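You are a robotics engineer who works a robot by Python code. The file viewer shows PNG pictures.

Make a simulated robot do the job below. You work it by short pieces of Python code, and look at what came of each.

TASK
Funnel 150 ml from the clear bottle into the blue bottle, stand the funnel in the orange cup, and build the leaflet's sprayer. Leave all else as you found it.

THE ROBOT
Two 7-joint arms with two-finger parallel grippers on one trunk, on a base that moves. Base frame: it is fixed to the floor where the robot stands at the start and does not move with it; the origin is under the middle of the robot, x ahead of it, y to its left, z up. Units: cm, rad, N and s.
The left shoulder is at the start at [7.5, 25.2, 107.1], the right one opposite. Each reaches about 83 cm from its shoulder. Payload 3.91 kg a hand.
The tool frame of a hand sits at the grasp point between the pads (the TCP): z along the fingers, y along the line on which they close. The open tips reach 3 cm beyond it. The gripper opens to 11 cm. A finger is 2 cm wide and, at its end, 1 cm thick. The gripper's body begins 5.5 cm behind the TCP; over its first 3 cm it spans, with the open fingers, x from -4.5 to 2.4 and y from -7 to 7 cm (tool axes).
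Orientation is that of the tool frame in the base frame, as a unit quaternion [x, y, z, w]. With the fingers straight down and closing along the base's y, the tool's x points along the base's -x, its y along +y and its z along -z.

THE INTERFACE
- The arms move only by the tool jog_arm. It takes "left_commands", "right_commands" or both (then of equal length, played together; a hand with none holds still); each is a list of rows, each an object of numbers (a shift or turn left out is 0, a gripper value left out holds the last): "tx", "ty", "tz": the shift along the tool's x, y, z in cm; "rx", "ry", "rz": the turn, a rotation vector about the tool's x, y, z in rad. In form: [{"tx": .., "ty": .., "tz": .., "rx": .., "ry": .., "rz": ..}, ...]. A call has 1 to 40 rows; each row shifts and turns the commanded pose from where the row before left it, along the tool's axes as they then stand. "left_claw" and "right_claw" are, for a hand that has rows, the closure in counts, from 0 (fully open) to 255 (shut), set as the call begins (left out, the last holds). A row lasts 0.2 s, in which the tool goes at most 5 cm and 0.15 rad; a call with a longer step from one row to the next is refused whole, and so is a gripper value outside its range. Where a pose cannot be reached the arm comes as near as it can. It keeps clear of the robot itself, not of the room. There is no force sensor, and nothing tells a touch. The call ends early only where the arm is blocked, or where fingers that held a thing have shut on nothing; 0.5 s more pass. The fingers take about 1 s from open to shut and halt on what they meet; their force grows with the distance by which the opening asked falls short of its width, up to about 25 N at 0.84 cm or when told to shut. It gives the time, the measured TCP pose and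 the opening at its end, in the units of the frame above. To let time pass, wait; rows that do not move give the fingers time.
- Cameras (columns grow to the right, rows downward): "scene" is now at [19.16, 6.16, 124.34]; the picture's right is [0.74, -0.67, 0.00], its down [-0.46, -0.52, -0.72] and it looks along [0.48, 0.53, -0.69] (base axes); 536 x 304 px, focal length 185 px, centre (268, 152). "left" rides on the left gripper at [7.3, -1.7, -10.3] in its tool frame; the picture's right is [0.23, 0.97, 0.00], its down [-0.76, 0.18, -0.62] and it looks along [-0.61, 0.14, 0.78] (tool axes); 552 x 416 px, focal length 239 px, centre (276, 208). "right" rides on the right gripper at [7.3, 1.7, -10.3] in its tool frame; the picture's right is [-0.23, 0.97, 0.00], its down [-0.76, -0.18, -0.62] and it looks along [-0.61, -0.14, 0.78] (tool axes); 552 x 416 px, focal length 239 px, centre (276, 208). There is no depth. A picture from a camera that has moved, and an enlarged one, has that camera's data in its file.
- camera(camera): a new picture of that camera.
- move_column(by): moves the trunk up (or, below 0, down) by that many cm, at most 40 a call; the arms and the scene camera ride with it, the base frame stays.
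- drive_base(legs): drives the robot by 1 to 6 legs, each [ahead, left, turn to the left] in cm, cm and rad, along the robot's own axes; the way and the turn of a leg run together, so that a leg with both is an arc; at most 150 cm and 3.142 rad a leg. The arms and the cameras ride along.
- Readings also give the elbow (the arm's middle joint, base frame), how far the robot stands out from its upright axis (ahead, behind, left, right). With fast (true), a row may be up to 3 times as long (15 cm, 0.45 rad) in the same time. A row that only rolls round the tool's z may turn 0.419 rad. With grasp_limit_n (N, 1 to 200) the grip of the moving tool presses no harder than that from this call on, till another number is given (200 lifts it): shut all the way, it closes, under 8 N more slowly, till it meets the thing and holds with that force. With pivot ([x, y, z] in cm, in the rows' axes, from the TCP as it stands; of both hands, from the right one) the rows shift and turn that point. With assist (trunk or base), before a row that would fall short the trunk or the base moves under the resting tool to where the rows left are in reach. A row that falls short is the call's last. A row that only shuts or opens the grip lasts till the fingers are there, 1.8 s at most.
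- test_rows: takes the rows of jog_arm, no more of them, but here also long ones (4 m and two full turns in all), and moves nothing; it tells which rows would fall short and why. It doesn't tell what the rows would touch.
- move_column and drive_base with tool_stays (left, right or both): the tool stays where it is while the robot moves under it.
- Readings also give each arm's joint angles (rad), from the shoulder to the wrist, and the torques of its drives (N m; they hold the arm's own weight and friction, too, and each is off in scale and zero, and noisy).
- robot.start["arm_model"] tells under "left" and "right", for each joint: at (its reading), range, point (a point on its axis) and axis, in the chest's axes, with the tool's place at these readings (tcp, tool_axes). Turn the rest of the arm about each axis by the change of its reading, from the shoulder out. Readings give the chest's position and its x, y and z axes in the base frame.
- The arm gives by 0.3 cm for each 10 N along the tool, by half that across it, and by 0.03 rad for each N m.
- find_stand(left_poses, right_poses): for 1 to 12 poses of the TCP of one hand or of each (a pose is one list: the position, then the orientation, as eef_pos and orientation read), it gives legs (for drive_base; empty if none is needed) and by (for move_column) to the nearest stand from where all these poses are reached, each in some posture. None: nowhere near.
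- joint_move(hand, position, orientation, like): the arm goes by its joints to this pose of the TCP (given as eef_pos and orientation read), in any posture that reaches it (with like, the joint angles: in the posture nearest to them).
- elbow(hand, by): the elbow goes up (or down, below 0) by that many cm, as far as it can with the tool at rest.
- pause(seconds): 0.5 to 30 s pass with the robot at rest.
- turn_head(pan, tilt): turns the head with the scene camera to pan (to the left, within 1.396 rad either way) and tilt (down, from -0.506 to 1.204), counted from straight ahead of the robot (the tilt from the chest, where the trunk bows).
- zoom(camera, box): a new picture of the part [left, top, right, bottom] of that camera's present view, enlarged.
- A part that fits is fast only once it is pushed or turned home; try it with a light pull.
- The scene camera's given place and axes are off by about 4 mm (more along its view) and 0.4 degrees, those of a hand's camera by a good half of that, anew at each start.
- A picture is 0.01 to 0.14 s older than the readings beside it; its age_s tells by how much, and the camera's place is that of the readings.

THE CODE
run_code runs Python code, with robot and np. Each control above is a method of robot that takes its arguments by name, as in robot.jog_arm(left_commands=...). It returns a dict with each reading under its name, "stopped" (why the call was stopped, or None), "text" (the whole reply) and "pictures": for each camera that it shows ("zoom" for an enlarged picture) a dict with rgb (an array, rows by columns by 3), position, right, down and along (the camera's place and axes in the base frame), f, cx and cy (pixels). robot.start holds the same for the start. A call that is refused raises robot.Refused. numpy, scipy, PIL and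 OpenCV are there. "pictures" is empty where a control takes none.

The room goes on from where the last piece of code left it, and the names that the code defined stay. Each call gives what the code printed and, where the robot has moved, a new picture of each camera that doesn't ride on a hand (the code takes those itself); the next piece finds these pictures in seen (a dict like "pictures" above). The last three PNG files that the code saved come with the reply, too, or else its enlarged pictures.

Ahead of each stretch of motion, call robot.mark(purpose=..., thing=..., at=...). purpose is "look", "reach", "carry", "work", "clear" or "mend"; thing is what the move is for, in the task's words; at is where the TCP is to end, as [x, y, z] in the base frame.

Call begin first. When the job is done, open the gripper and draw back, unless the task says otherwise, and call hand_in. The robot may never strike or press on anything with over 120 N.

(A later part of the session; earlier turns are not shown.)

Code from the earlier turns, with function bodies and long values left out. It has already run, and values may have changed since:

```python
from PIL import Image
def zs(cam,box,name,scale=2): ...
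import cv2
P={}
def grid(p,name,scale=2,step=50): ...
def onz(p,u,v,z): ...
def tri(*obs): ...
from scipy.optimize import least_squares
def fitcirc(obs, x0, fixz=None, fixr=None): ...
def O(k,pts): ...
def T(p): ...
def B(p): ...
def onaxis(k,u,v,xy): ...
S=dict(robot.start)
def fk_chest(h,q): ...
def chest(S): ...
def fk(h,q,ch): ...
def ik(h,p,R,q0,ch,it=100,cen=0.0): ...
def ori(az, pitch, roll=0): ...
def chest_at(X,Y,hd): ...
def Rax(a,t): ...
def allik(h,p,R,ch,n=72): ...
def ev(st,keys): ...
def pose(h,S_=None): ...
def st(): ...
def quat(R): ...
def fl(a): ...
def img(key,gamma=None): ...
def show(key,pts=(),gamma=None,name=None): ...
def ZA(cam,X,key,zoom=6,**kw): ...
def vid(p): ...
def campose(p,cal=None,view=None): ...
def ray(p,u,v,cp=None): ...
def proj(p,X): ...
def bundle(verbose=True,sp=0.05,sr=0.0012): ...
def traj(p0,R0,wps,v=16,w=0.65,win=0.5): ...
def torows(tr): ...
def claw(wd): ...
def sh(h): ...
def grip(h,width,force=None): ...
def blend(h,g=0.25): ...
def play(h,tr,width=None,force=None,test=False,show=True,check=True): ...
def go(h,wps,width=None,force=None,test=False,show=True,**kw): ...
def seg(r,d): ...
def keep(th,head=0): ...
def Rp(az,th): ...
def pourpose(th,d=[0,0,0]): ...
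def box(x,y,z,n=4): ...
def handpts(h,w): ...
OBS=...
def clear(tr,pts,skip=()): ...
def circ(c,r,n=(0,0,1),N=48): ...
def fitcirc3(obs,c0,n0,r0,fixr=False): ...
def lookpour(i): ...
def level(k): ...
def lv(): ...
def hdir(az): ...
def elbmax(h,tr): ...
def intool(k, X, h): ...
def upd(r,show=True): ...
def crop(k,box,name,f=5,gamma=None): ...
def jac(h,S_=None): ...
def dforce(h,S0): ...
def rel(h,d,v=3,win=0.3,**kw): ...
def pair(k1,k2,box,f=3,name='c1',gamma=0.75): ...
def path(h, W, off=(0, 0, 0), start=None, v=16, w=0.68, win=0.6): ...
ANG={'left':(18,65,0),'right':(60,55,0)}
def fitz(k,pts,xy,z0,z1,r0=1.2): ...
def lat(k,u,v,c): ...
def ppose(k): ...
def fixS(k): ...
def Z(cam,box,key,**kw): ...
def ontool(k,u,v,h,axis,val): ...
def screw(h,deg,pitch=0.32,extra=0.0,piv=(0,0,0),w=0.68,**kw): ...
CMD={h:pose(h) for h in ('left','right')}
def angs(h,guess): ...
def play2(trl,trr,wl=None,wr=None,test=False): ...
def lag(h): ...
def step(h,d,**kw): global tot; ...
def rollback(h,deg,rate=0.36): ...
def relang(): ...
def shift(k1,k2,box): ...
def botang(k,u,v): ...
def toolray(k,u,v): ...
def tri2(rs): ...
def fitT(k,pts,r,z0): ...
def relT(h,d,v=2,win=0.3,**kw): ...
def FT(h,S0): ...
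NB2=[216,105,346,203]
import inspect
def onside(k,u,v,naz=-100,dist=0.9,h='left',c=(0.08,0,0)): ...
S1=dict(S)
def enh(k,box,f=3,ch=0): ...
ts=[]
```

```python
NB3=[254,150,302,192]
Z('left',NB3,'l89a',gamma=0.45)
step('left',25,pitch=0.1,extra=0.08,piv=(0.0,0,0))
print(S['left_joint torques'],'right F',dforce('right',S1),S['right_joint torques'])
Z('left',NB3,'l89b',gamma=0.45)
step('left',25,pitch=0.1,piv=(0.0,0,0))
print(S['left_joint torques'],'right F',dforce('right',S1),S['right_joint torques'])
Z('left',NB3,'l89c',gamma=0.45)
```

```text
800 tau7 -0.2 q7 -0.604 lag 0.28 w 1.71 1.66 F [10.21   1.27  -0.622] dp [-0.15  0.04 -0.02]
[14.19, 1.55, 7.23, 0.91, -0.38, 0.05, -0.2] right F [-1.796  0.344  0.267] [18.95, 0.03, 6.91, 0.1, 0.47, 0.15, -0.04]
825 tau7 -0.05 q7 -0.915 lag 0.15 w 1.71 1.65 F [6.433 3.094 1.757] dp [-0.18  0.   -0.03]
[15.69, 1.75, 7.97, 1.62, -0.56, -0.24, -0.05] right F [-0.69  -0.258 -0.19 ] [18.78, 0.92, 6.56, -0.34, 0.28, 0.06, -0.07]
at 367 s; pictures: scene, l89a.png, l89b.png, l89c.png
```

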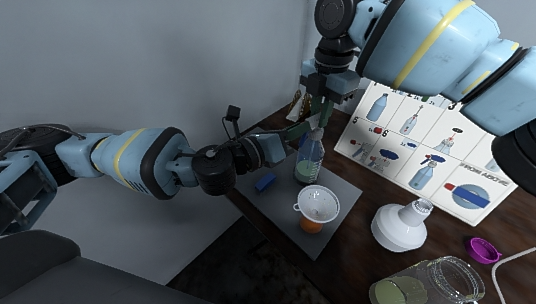

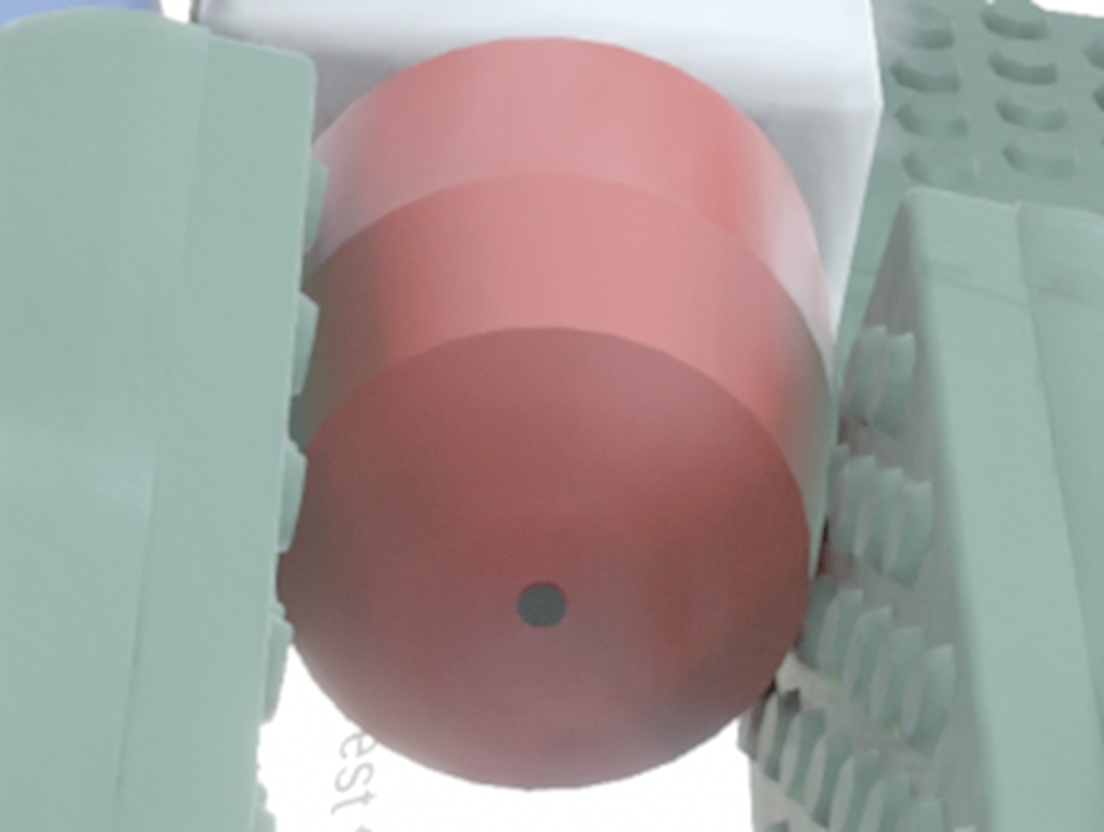

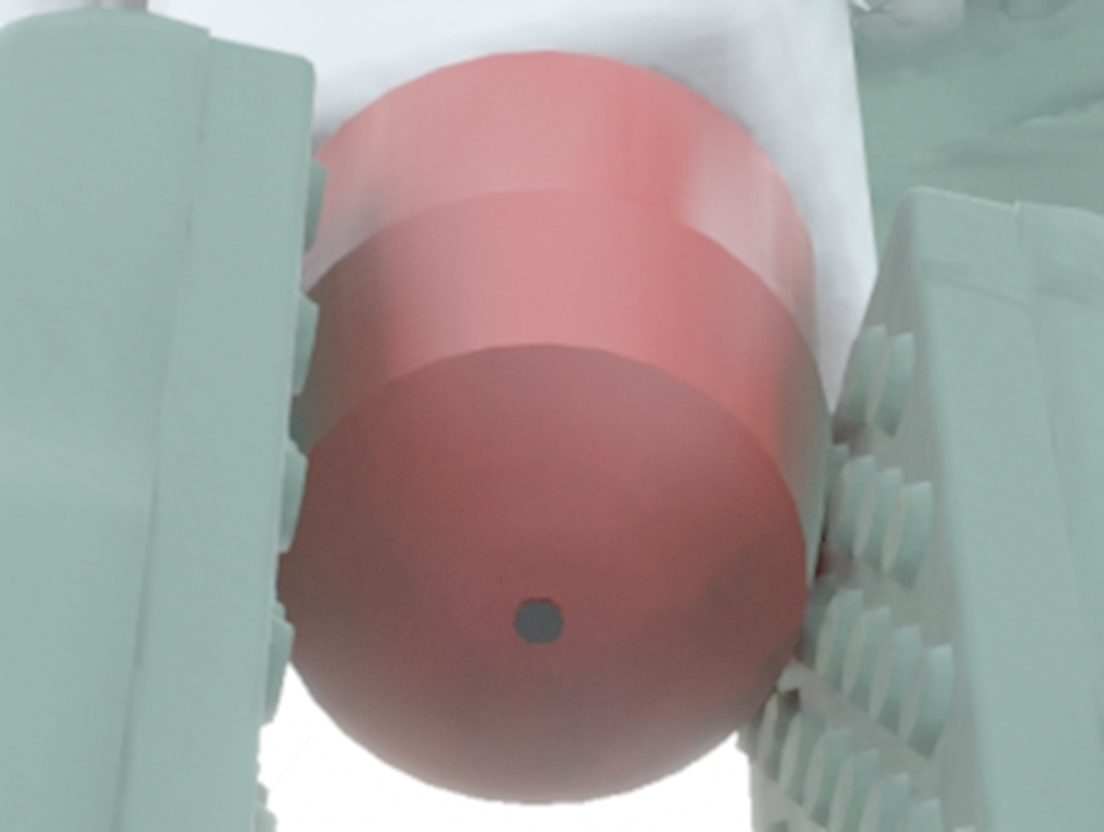

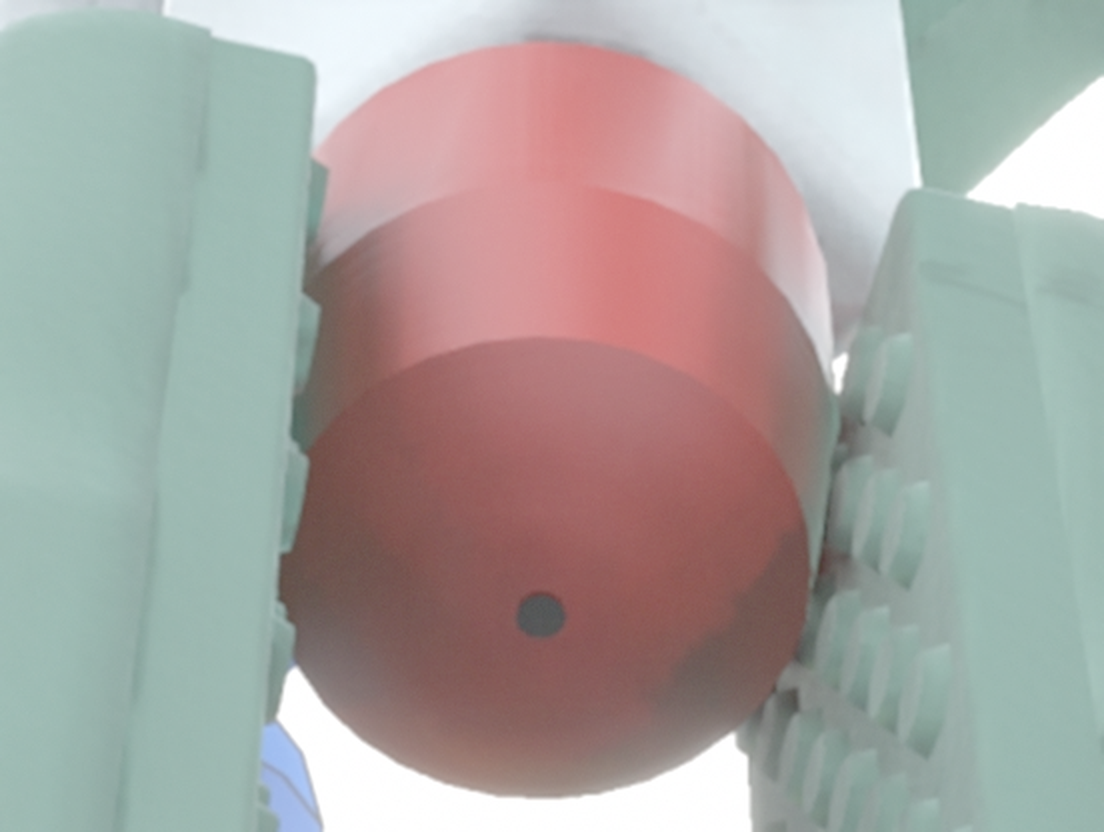

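```python
from scipy.ndimage import map_coordinates,gaussian_filter
def contour(k,c,ths,r0,r1):
    a=np.array(img(k,0.45)).astype('float32');g=gaussian_filter(a[...,1],1.2);out=[]
    for t in ths:
        rs=np.arange(r0,r1,0.25);u=c[0]+rs*np.cos(t);v=c[1]+rs*np.sin(t)
        pr=map_coordinates(g,[v,u],order=3);d=np.abs(np.gradient(pr));i=d.argmax();w=d[max(0,i-10):i+11]**2;r=(rs[max(0,i-10):i+11]*w).sum()/w.sum()
        out.append((c[0]+r*np.cos(t),c[1]+r*np.sin(t)))
    return out
for k,cy in (('l89a',558),('l89b',574),('l89c',568)):
    pts=contour(k,(543,cy),np.radians(np.r_[np.arange(-125,-45,0.4),np.arange(55,150,0.4)]),215,275)
    X=np.array([(lambda o,d:(o+d*(1.75-o[2])/d[2])[:2])(*toolray(k,u,v)) for u,v in pts])
    s=least_squares(lambda x:np.linalg.norm(X-x[:2],axis=1)-x[2],[0,0,0.7],loss='soft_l1',f_scale=0.003)
    th=np.arctan2(*(X-s.x[:2]).T[::-1]);e=s.fun
    A=np.c_[np.ones_like(th),np.cos(th),np.sin(th),np.cos(2*th),np.sin(2*th),np.cos(3*th),np.sin(3*th)];e=np.clip(e-A@np.linalg.lstsq(A,np.clip(e,-.01,.01),rcond=None)[0],-.005,.005)
    sp={n:(e*np.exp(-1j*n*th)).mean() for n in range(16,65)};n=max(sp,key=lambda n:abs(sp[n]))
    print(k,s.x.round(3),n,[(m,round(abs(sp[m])*1e4,1),round(np.degrees(-np.angle(sp[m]))/m%(360/m),1)) for m in (24,28,32,36,40,48)])
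```

```text
l89a [ 0.16  -0.04   0.785] 32 [(24, np.float64(2.7), np.float64(0.3)), (28, np.float64(0.3), np.float64(12.3)), (32, np.float64(7.6), np.float64(1.6)), (36, np.float64(0.9), np.float64(2.0)), (40, np.float64(1.8), np.float64(1.5)), (48, np.float64(1.0), np.float64(5.0))]
l89b [ 0.104 -0.029  0.789] 23 [(24, np.float64(2.9), np.float64(0.5)), (28, np.float64(3.0), np.float64(11.0)), (32, np.float64(4.6), np.float64(0.9)), (36, np.float64(1.7), np.float64(4.4)), (40, np.float64(0.8), np.float64(8.7)), (48, np.float64(0.4), np.float64(0.0))]
l89c [ 0.129 -0.033  0.786] 19 [(24, np.float64(1.1), np.float64(4.1)), (28, np.float64(2.3), np.float64(12.1)), (32, np.float64(4.5), np.float64(8.6)), (36, np.float64(1.0), np.float64(4.9)), (40, np.float64(3.3), np.float64(8.9)), (48, np.float64(1.2), np.float64(0.7))]
at 367 s; pictures: none, as the robot has not moved
```

```python
S2=dict(S)
relT('left',[0,0,-0.35],show=False)
print('right F',dforce('right',S2),'left F',dforce('left',S2),S['left_grip_width'])
ZA('scene',B([48.5,40.9,98.6]),'s90',10)
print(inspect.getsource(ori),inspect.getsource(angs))
print(angs('left',(-10,0,145)),OBS)
ch=chest(S)
for nm,X in (('pick',(41.4,47.1,79.5)),('above',(52.5,40.2,105)),('place',(52.5,40.2,101))):
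    for pit in (90,75,60):
        for roll in (0,180):
            az=0 if nm=='pick' else -10
            a=allik('left',B(X),ori(az,pit,roll),ch,36)
            print(nm,pit,roll,len(a),(np.round(a[0][0],2),np.round(a[0][1],2),np.round(a[0][2]),'maxY',round(max(x[2][1] for x in a))) if a else None)
```

```text
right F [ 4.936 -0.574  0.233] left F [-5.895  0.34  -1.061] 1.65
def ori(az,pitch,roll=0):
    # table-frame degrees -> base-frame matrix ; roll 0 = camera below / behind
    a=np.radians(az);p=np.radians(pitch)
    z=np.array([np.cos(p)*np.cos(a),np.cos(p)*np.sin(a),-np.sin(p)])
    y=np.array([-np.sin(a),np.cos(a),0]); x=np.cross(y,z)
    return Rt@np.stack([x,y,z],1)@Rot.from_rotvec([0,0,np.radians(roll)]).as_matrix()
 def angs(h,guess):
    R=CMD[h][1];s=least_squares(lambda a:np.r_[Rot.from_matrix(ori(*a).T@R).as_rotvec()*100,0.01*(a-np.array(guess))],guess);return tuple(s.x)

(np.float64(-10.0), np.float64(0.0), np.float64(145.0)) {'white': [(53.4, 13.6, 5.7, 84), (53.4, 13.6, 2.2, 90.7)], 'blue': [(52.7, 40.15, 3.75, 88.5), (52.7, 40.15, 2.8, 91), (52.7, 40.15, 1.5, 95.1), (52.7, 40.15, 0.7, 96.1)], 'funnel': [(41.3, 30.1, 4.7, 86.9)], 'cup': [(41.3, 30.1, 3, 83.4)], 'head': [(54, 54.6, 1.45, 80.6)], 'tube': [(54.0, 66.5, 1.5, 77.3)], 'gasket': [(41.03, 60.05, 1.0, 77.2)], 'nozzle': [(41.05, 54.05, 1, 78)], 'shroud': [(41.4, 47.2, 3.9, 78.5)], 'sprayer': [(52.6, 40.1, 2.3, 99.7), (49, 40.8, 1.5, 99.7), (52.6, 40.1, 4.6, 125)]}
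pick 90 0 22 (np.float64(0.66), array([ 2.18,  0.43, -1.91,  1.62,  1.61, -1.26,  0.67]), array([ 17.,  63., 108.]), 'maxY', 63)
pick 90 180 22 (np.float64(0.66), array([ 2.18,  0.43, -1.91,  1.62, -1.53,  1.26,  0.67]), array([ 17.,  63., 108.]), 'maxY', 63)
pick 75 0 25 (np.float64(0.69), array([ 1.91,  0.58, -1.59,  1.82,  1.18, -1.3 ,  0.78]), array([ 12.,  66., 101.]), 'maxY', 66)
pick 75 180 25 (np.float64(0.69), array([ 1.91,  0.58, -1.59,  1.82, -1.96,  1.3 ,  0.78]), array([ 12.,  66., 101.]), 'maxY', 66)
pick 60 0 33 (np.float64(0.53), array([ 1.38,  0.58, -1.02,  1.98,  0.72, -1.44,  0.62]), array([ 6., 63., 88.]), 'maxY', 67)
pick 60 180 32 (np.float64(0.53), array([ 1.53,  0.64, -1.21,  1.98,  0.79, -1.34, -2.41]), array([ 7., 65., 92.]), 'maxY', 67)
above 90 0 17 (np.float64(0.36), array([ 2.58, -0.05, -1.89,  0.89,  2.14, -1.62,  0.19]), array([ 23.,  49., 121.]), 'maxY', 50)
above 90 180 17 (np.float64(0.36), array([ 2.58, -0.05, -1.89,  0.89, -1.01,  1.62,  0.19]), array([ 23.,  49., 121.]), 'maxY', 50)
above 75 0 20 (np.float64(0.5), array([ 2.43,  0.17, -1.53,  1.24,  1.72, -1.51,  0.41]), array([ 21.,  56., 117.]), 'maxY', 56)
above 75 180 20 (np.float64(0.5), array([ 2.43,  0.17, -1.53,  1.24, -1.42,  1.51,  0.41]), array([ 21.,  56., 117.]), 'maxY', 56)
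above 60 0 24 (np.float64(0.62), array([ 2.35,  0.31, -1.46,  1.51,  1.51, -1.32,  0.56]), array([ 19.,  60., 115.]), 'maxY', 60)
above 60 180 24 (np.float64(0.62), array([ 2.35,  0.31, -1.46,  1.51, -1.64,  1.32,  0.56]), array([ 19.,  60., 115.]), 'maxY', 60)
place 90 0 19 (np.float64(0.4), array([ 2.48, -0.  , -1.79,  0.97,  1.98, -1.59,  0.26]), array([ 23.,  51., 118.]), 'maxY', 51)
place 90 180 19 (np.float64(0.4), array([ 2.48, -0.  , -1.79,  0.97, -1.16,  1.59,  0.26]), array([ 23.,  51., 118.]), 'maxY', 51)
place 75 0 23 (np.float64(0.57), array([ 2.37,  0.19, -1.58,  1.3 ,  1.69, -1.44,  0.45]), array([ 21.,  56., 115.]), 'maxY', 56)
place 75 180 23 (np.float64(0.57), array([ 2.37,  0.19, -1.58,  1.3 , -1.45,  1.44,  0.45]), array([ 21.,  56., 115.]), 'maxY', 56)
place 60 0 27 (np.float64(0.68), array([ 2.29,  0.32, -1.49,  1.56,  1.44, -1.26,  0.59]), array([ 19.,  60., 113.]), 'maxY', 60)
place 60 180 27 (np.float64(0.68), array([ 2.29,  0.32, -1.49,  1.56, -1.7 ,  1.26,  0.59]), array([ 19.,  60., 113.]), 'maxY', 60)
at 372 s; pictures: scene, s90.png
```

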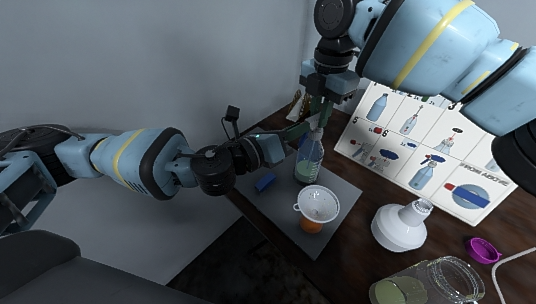

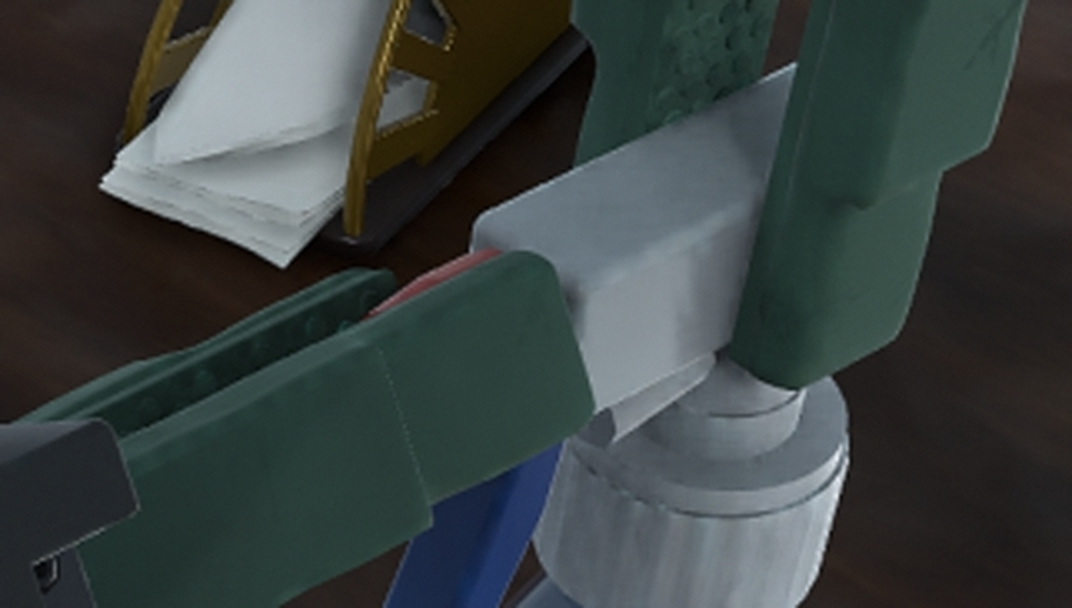

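```python
ANG['left']=angs('left',(-10,0,145));ANG['right']=angs('right',(170,90,0));print(ANG)
pl=T(CMD['left'][0]);pr=T(CMD['right'][0])
a=np.radians(-10);bk=pl-4*np.array([np.cos(a),np.sin(a),0])
trl=path('left',[(*bk,-10,0,145,8)])
trr=path('right',[(pr[0],pr[1],104.6,*ANG['right'],8),(pr[0],pr[1]-1,105.2,*ANG['right'],8),(51,22,104.5,*ANG['right'])],win=0.4)
play('right',trr,test=True)
robot.mark(purpose='clear',thing='nozzle',at=fl(trl[-1][0]))
grip('left',3.0)
play('left',trl,width=3.0)
Z('left',NB2,'l91');ZA('scene',B([50.5,40.5,97.6]),'s91',8)
robot.mark(purpose='clear',thing='sprayer head',at=fl(trr[-1][0]))
grip('right',4.5)
play('right',trr)
ZA('scene',B([50.5,40.5,97.6]),'s92',8);Z('right',None,'r92')
```

```text
{'left': (np.float64(-10.0), np.float64(0.0), np.float64(145.0)), 'right': (np.float64(170.0), np.float64(90.0), np.float64(0.0))}
11 rows: every row is in reach
left t 375.9 T [44.85 41.54 98.53] z [ 0.986 -0.168  0.   ] x [0.097 0.569 0.817] w 3.05 
   q [1.848, 0.77, -1.573, 2.232, -0.304, -0.791, -0.913] elb [  6.  68. 100.] tau [15.95, 1.92, 8.3, 2.2, -0.5, 0.07, 0.0]
left t 377.4 T [40.69 42.19 98.48] z [ 0.986 -0.168  0.   ] x [0.097 0.569 0.817] w 3.05 
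   q [1.841, 0.876, -1.593, 2.361, -0.335, -0.815, -0.901] elb [  3.  69. 101.] tau [14.05, 2.03, 7.89, 2.19, -0.54, -0.04, 0.0]
   err [-0.32  0.01 -0.17] [-0.004  0.001  0.006]
right t 378.6 T [ 52.49  40.08 100.16] z [-0.002  0.    -1.   ] x [ 0.983 -0.181 -0.002] w 4.51 
   q [2.285, 0.065, -1.449, 1.037, 1.646, -1.766, -1.464] elb [ 47.  10. 113.] tau [20.53, 0.63, 6.75, -0.85, 0.07, 0.06, -0.04]
right t 381.1 T [ 50.65  22.1  104.31] z [-0.002  0.002 -1.   ] x [ 0.983 -0.181 -0.002] w 4.51 
   q [2.426, 0.625, -1.484, 1.754, 1.868, -1.778, -1.283] elb [ 51.  -8. 116.] tau [16.05, -1.38, 7.76, -2.36, 0.13, -0.03, -0.05]
   err [-0.35  0.1  -0.19] [ 0.002  0.002 -0.007]
at 381 s; pictures: scene, s91.png, s92.png, r92.png
```

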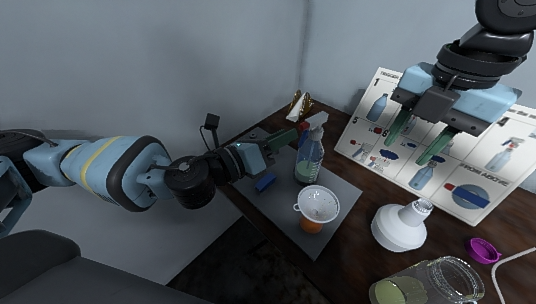

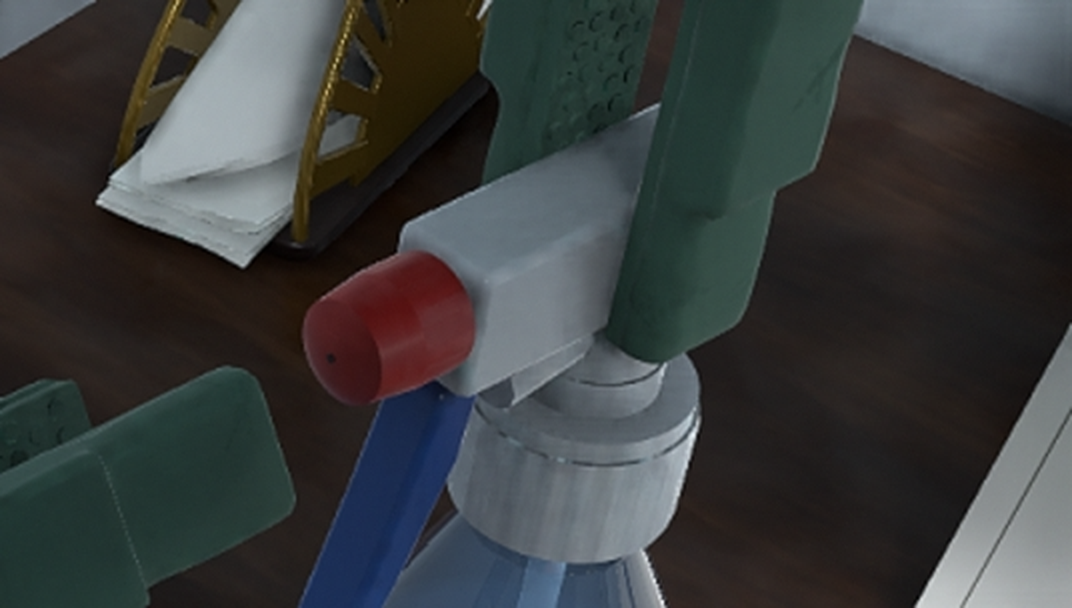

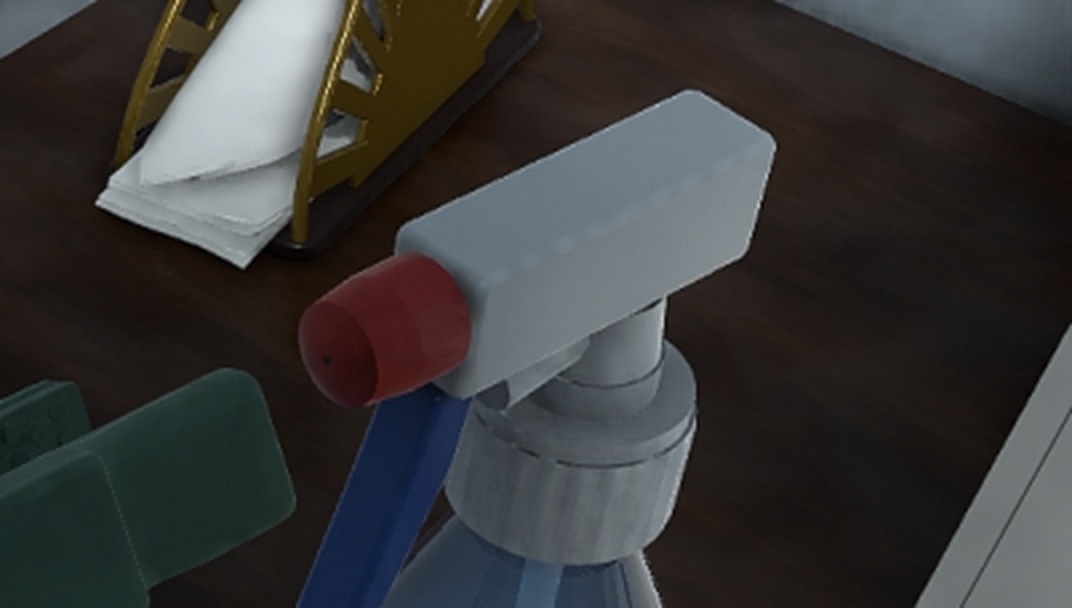

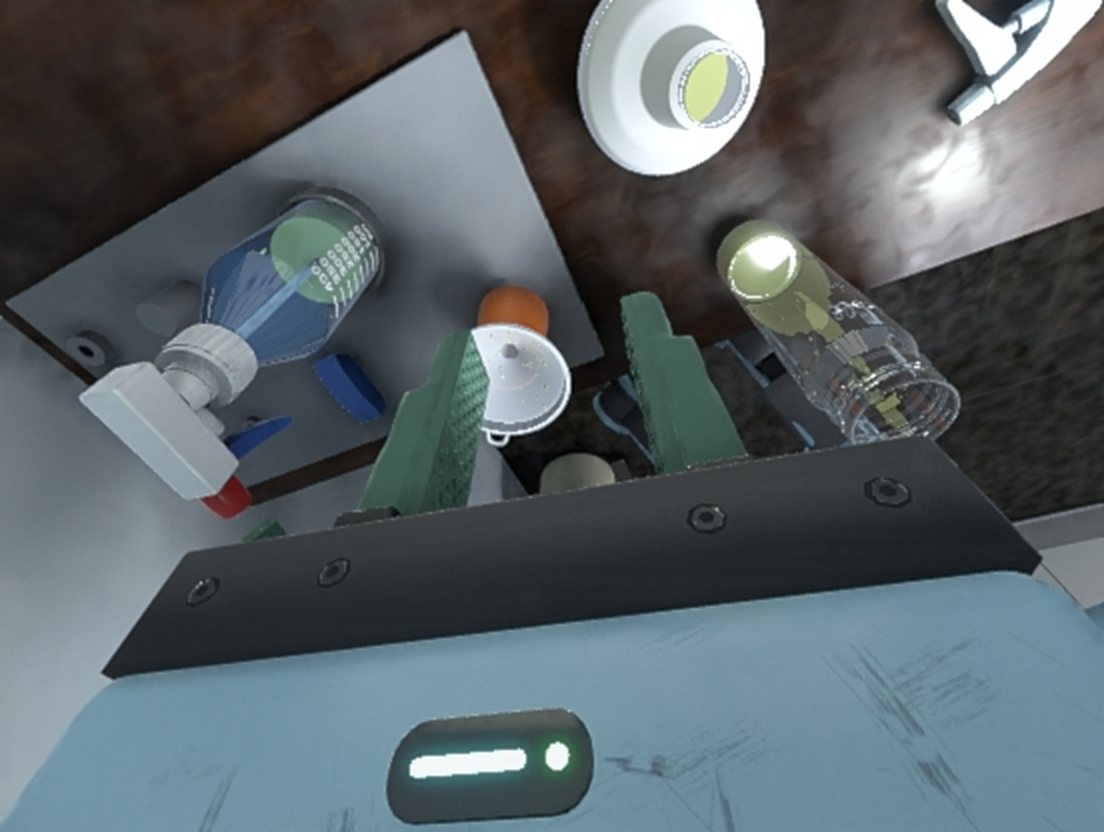

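```python
ZA('scene',B([41.4,47.1,77.5]),'s93',10,gamma=0.55)
ZA('right',B([41.4,47.1,77.5]),'r93',8,gamma=0.55)
Z('scene',[370,135,505,225],'s93l')
```

```text
at 386 s; pictures: s93.png, r93.png, s93l.png
```

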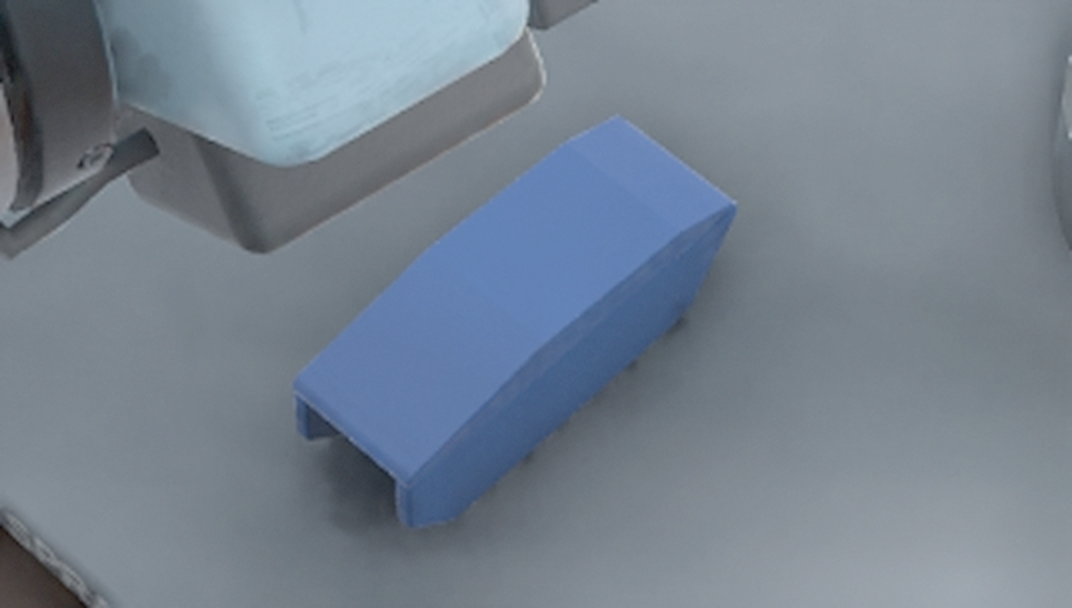

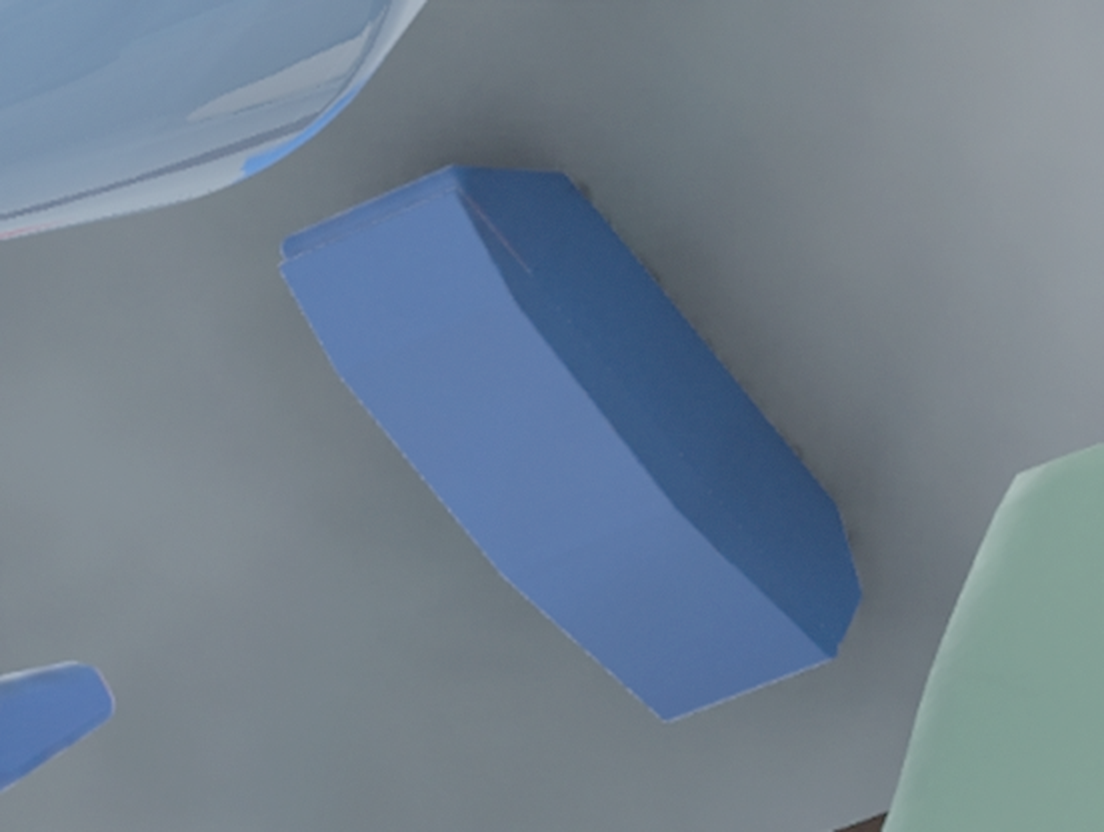

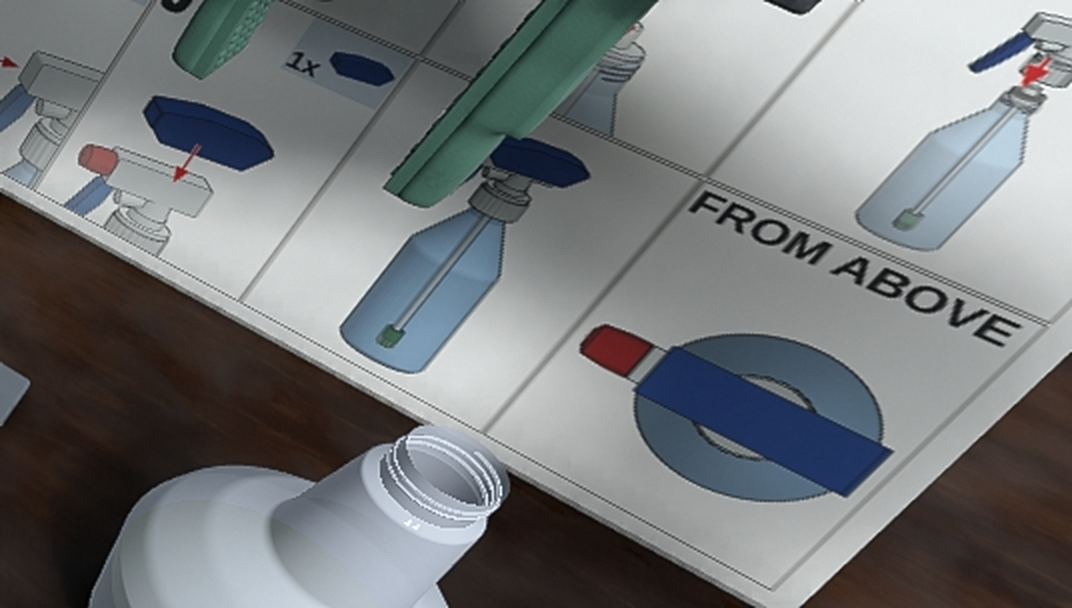

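```python
C={'ftn':((410,480),(836,657)),'ftf':((294,385),(667,720)),'rtn':((736,204),(458,188)),'rtf':((617,115),(280,265)),'crn':((535,352),(678,510)),'cr2n':((682,236),(518,302)),'fln':((411,527),(862,594)),'bfn':((457,517),(835,502)),'brn':((686,312),(567,174))}
for n,(a,b) in C.items():
    try: print(n,tri(('s93',*a),('r93',*b)))
    except Exception as e: print(n,tri([('s93',*a),('r93',*b)]))
ZA('right',B([50.8,40.5,98.6]),'r94',4.5)
Z('scene',[440,180,492,213],'s94l',gamma=0.7)
Z('scene',[372,142,410,173],'s94m',gamma=0.6)
```

```text
ftn (array([27.25, 52.39, 78.44]), [0.12, 0.12])
ftf (array([26.72, 54.79, 78.39]), [0.08, 0.08])
rtn (array([34.13, 53.84, 78.26]), [0.12, 0.12])
rtf (array([33.59, 56.29, 78.24]), [0.14, 0.14])
crn (array([29.87, 53.07, 78.75]), [0.09, 0.09])
cr2n (array([32.88, 53.56, 78.74]), [0.1, 0.1])
fln (array([27.24, 52.41, 77.17]), [0.11, 0.11])
bfn (array([28.14, 52.59, 76.41]), [0.1, 0.1])
brn (array([33.12, 53.69, 76.39]), [0.11, 0.11])
at 390 s; pictures: r94.png, s94l.png, s94m.png
```

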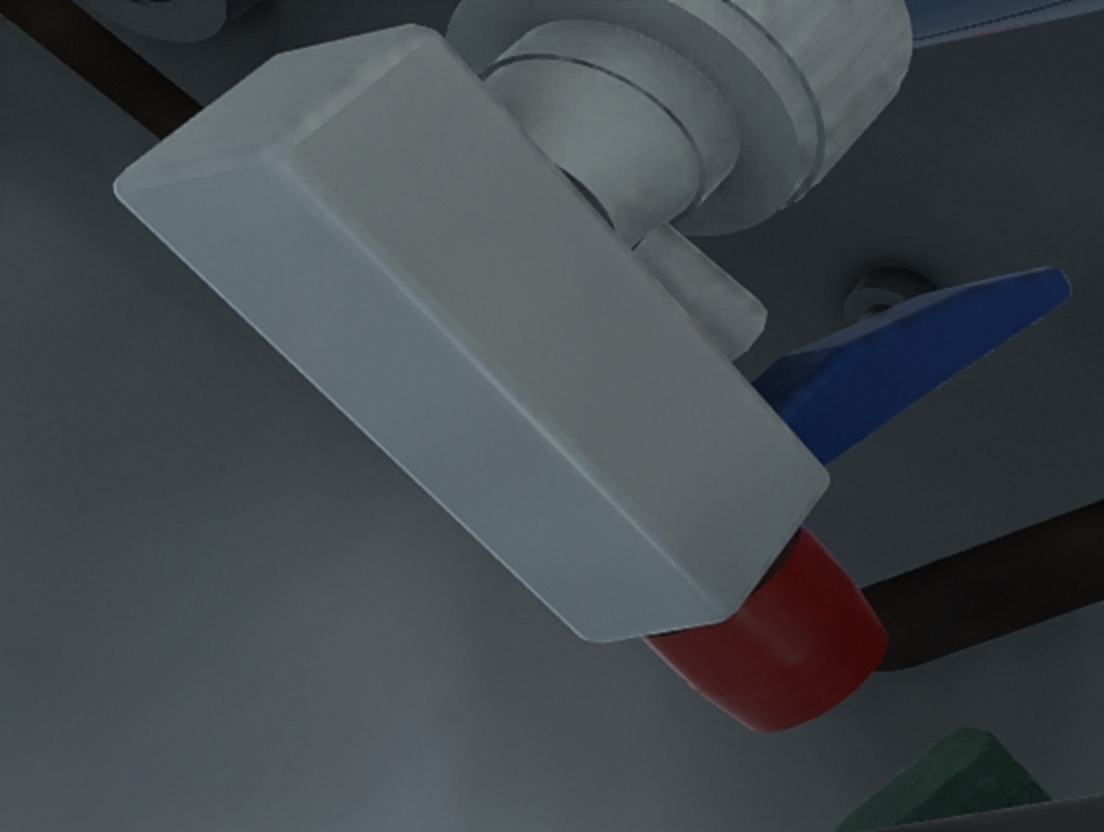

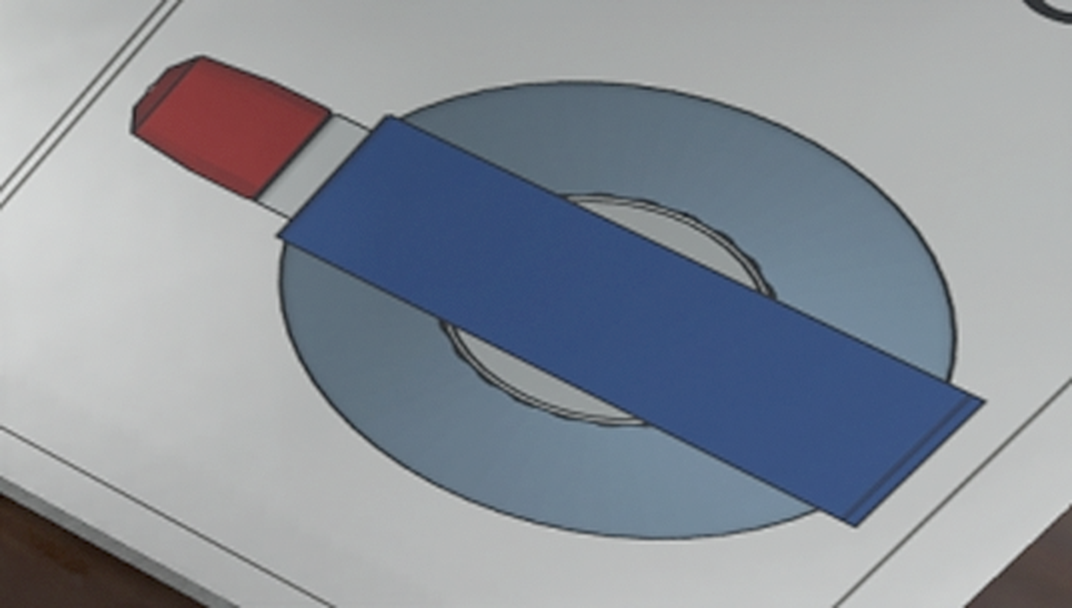

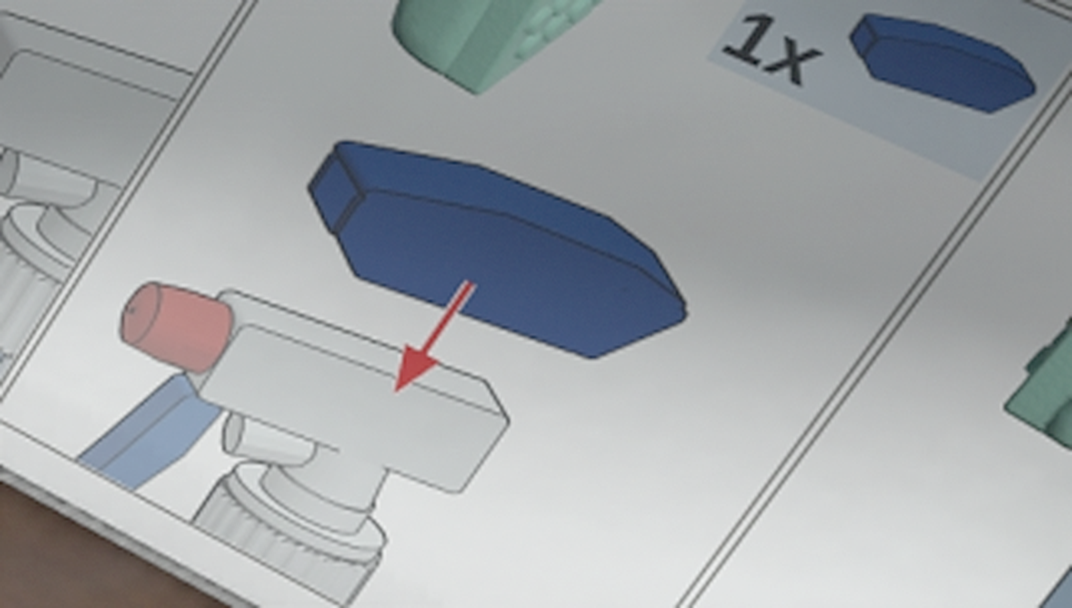

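```python
for n,(a,b) in C.items(): print(n,T(tri(('s93',*a),('r93',*b))[0]).round(2))
H=cv2.getPerspectiveTransform(np.float32([(389,114),(277,236),(857,527),(986,401)]),np.float32([(0,1.25),(0,-1.25),(7.2,-1.25),(7.2,1.25)]))
print(cv2.perspectiveTransform(np.float32([[(335,112),(254,199),(556,193),(775,299),(440,318),(649,424),(203,56),(132,133)]]),H).round(2))
HC={'ftn':((483,277),(724,618)),'ftf':((398,228),(590,643)),'rtn':((776,140),(275,152)),'rtf':((692,88),(112,187)),'fbn':((470,399),(832,478)),'rbn':((747,254),(428,22))}
for n,(a,b) in HC.items():
    X,e=tri(('s92',*a),('r94',*b));print(n,T(X).round(2),e)
OBS['sprayer']=[(52.6,40.1,2.3,99.7),(49.5,40.7,1.2,99.7),(47.4,41.1,1.1,99.5)];OBS.pop('nozzle',None);OBS['npeg']=[(41.05,54.05,1,77.3)]
ANG['left']=(-10,0,145)
tr=path('left',[(39.8,44,97,-8,12,120),(39.5,47.1,88.5,0,65,15),(39.6,47.1,85.5,0,75,0)])
clear(tr,handpts('left',5));elbmax('left',tr);play('left',tr,test=True)
```

```text
ftn [37.57 45.56 78.44]
ftf [37.55 48.02 78.39]
rtn [44.6  45.54 78.26]
rtf [44.59 48.05 78.24]
crn [40.28 45.68 78.75]
cr2n [43.32 45.53 78.74]
fln [37.57 45.58 77.17]
bfn [38.48 45.57 76.41]
brn [43.58 45.61 76.39]
[[[-0.5   0.91]
  [-0.52 -0.89]
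  [ 2.1   1.27]
  [ 4.76  1.26]
  [ 2.12 -1.25]
  [ 4.74 -1.27]
  [-2.19  0.8 ]
  [-2.21 -0.81]]]
ftn [48.47 40.02 99.59] [0.16, 0.16]
ftf [48.7  41.63 99.52] [0.13, 0.13]
rtn [54.29 38.9  99.53] [0.15, 0.15]
rtf [54.6  40.53 99.53] [0.15, 0.15]
fbn [48.46 39.84 97.58] [0.11, 0.11]
rbn [54.32 38.87 97.5 ] [0.13, 0.13]
26 {'table': (6.5, 25), 'blue': (7.6, 0), 'funnel': (6.9, 25), 'cup': (9.9, 24), 'gasket': (10.0, 25), 'shroud': (3.8, 25), 'sprayer': (2.7, 0), 'npeg': (5.8, 25)}
max elbow Y [70, 70, 70, 70, 70, 69, 69, 68, 67, 67]
25 rows: every row is in reach
at 393 s; pictures: scene
```

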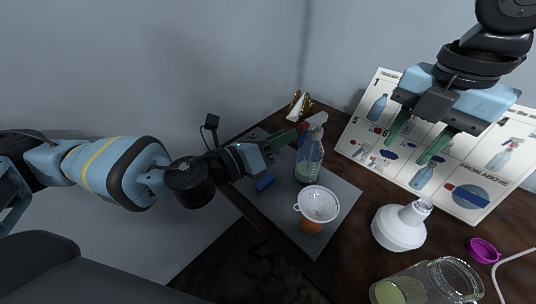

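```python
tr=path('left',[(40.6,43.3,97,-1,14,120),(40.3,46.6,88.5,2,65,15),(39.6,46.9,85.5,0,75,0)])
clear(tr,handpts('left',5));elbmax('left',tr)
robot.mark(purpose='reach',thing='shroud',at=fl(B([40.6,46.9,79.7])))
play('left',tr,width=5);ANG['left']=(0,75,0)
Z('left',None,'l95');ZA('left',B([41.1,46.9,77.5]),'l95z',4,gamma=0.6);ZA('right',B([41.4,47.1,79.5]),'r95',5,gamma=0.6)
```

```text
26 {'table': (6.5, 25), 'blue': (7.0, 13), 'funnel': (6.8, 25), 'cup': (9.7, 23), 'head': (11.8, 22), 'gasket': (10.2, 25), 'shroud': (3.8, 25), 'sprayer': (1.9, 8), 'npeg': (5.9, 25)}
max elbow Y [70, 70, 69, 69, 69, 69, 68, 68, 67, 67]
left t 398.9 T [39.49 46.91 85.37] z [ 0.262  0.005 -0.965] x [-0.965 -0.006 -0.262] w 4.97 
   q [1.679, 0.569, -1.134, 1.939, 1.098, -1.667, 0.707] elb [11. 65. 96.] tau [17.45, 1.74, 7.93, 2.6, -0.06, 0.31, 0.01]
   err [-0.11  0.01 -0.13] [ 0.004 -0.003  0.007]
at 400 s; pictures: scene, l95.png, l95z.png, r95.png
```

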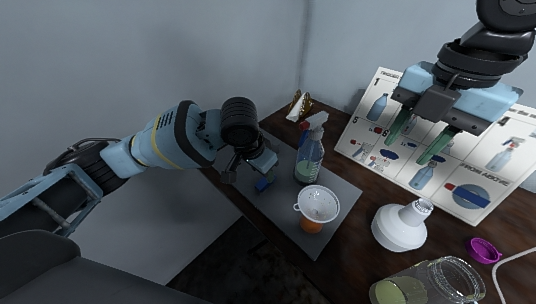

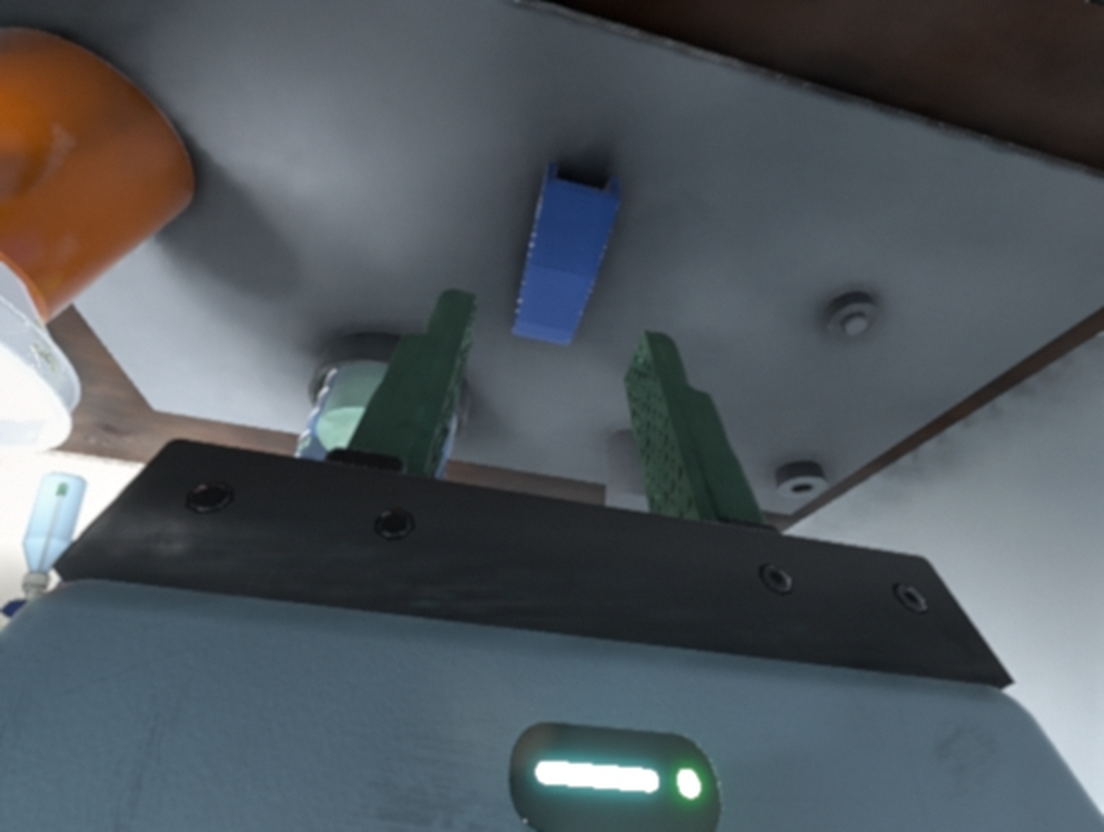

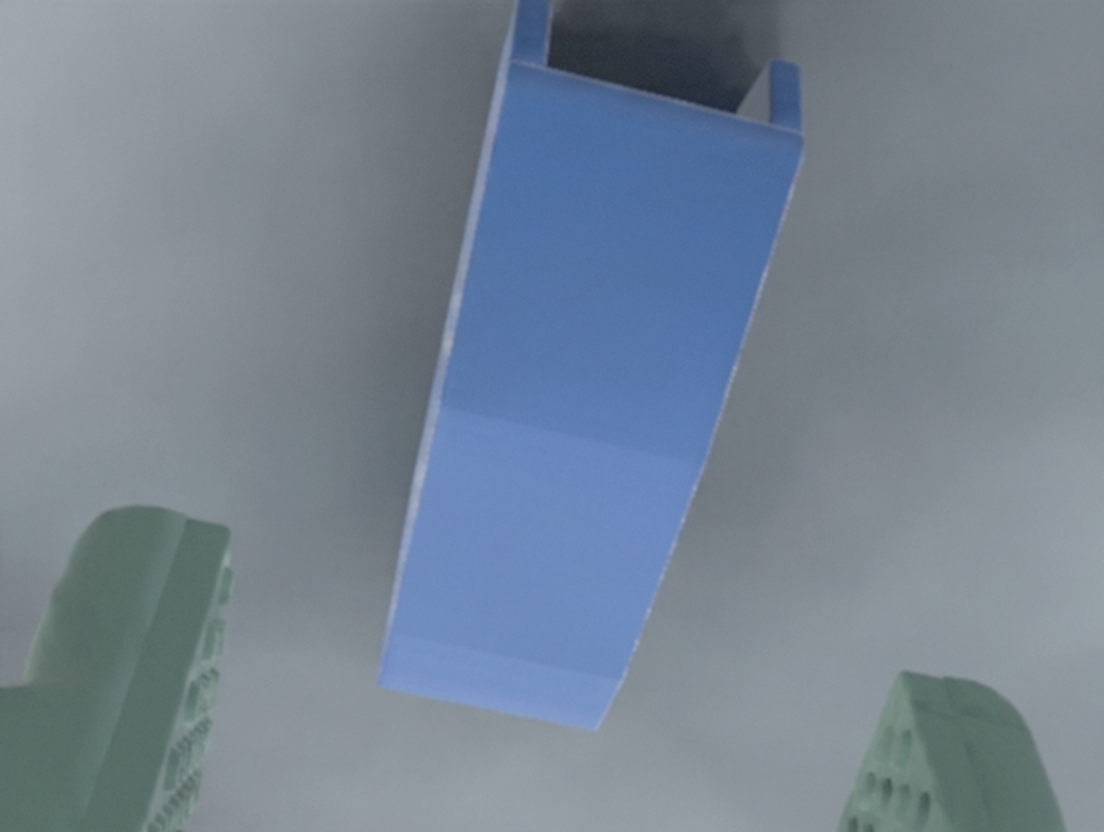

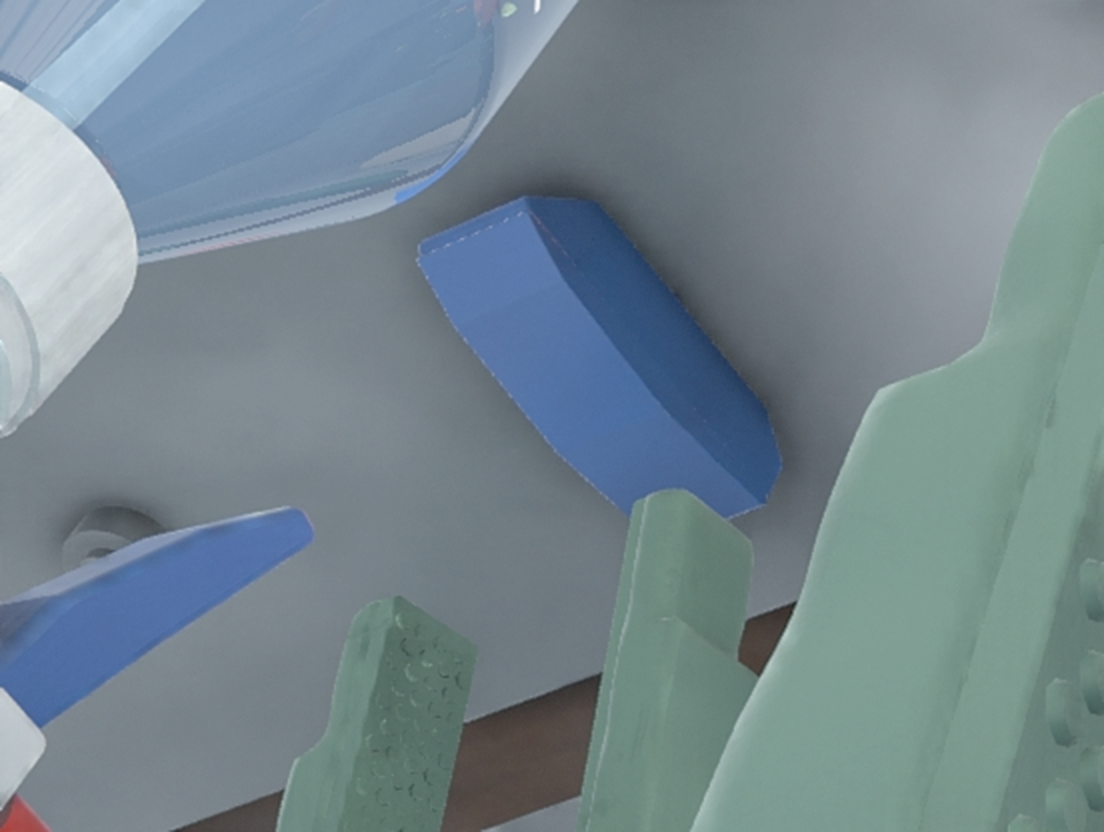

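```python
for z0 in (78.4,78.1):
    for n,(u,v,dz) in {'ftn':(510,68,0),'ftf':(803,140,0),'rtn':(380,685,-0.15),'rtf':(597,730,-0.15),'crn':(440,405,0.35),'crf':(706,465,0.35),'in_n':(547,66,-0.1),'in_f':(770,123,-0.1)}.items():
        print(z0,n,T(onz('l95z',u,v,z0+dz)).round(2))
for n,a in {'ftn':(510,68),'ftf':(803,140),'rtn':(380,685),'rtf':(597,730)}.items():
    X,e=tri(('l95z',*a),('r93',*C[n][1]));print(n,T(X).round(2),e)
print(T(ppose('l95z')[0]),T(pose('left')[0]),T(CMD['left'][0]))
```

```text
78.4 ftn [37.46 45.74 78.4 ]
78.4 ftf [37.45 48.12 78.4 ]
78.4 rtn [44.4  45.78 78.25]
78.4 rtf [44.4  48.18 78.25]
78.4 crn [40.39 45.75 78.75]
78.4 crf [40.38 48.21 78.75]
78.4 in_n [37.43 46.02 78.3 ]
78.4 in_f [37.43 47.84 78.3 ]
78.1 ftn [37.62 45.75 78.1 ]
78.1 ftf [37.6  48.18 78.1 ]
78.1 rtn [44.69 45.8  77.95]
78.1 rtf [44.7  48.24 77.95]
78.1 crn [40.61 45.76 78.45]
78.1 crf [40.6  48.27 78.45]
78.1 in_n [37.58 46.04 78.  ]
78.1 in_f [37.58 47.89 78.  ]
ftn [37.49 45.67 78.23] [0.09, 0.09]
ftf [37.49 48.1  78.24] [0.05, 0.05]
rtn [44.54 45.7  78.01] [0.11, 0.11]
rtf [44.52 48.15 78.05] [0.09, 0.09]
[39.473 46.894 85.3  ] [39.486 46.909 85.37 ] [39.6 46.9 85.5]
at 400 s; pictures: none, as the robot has not moved
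```

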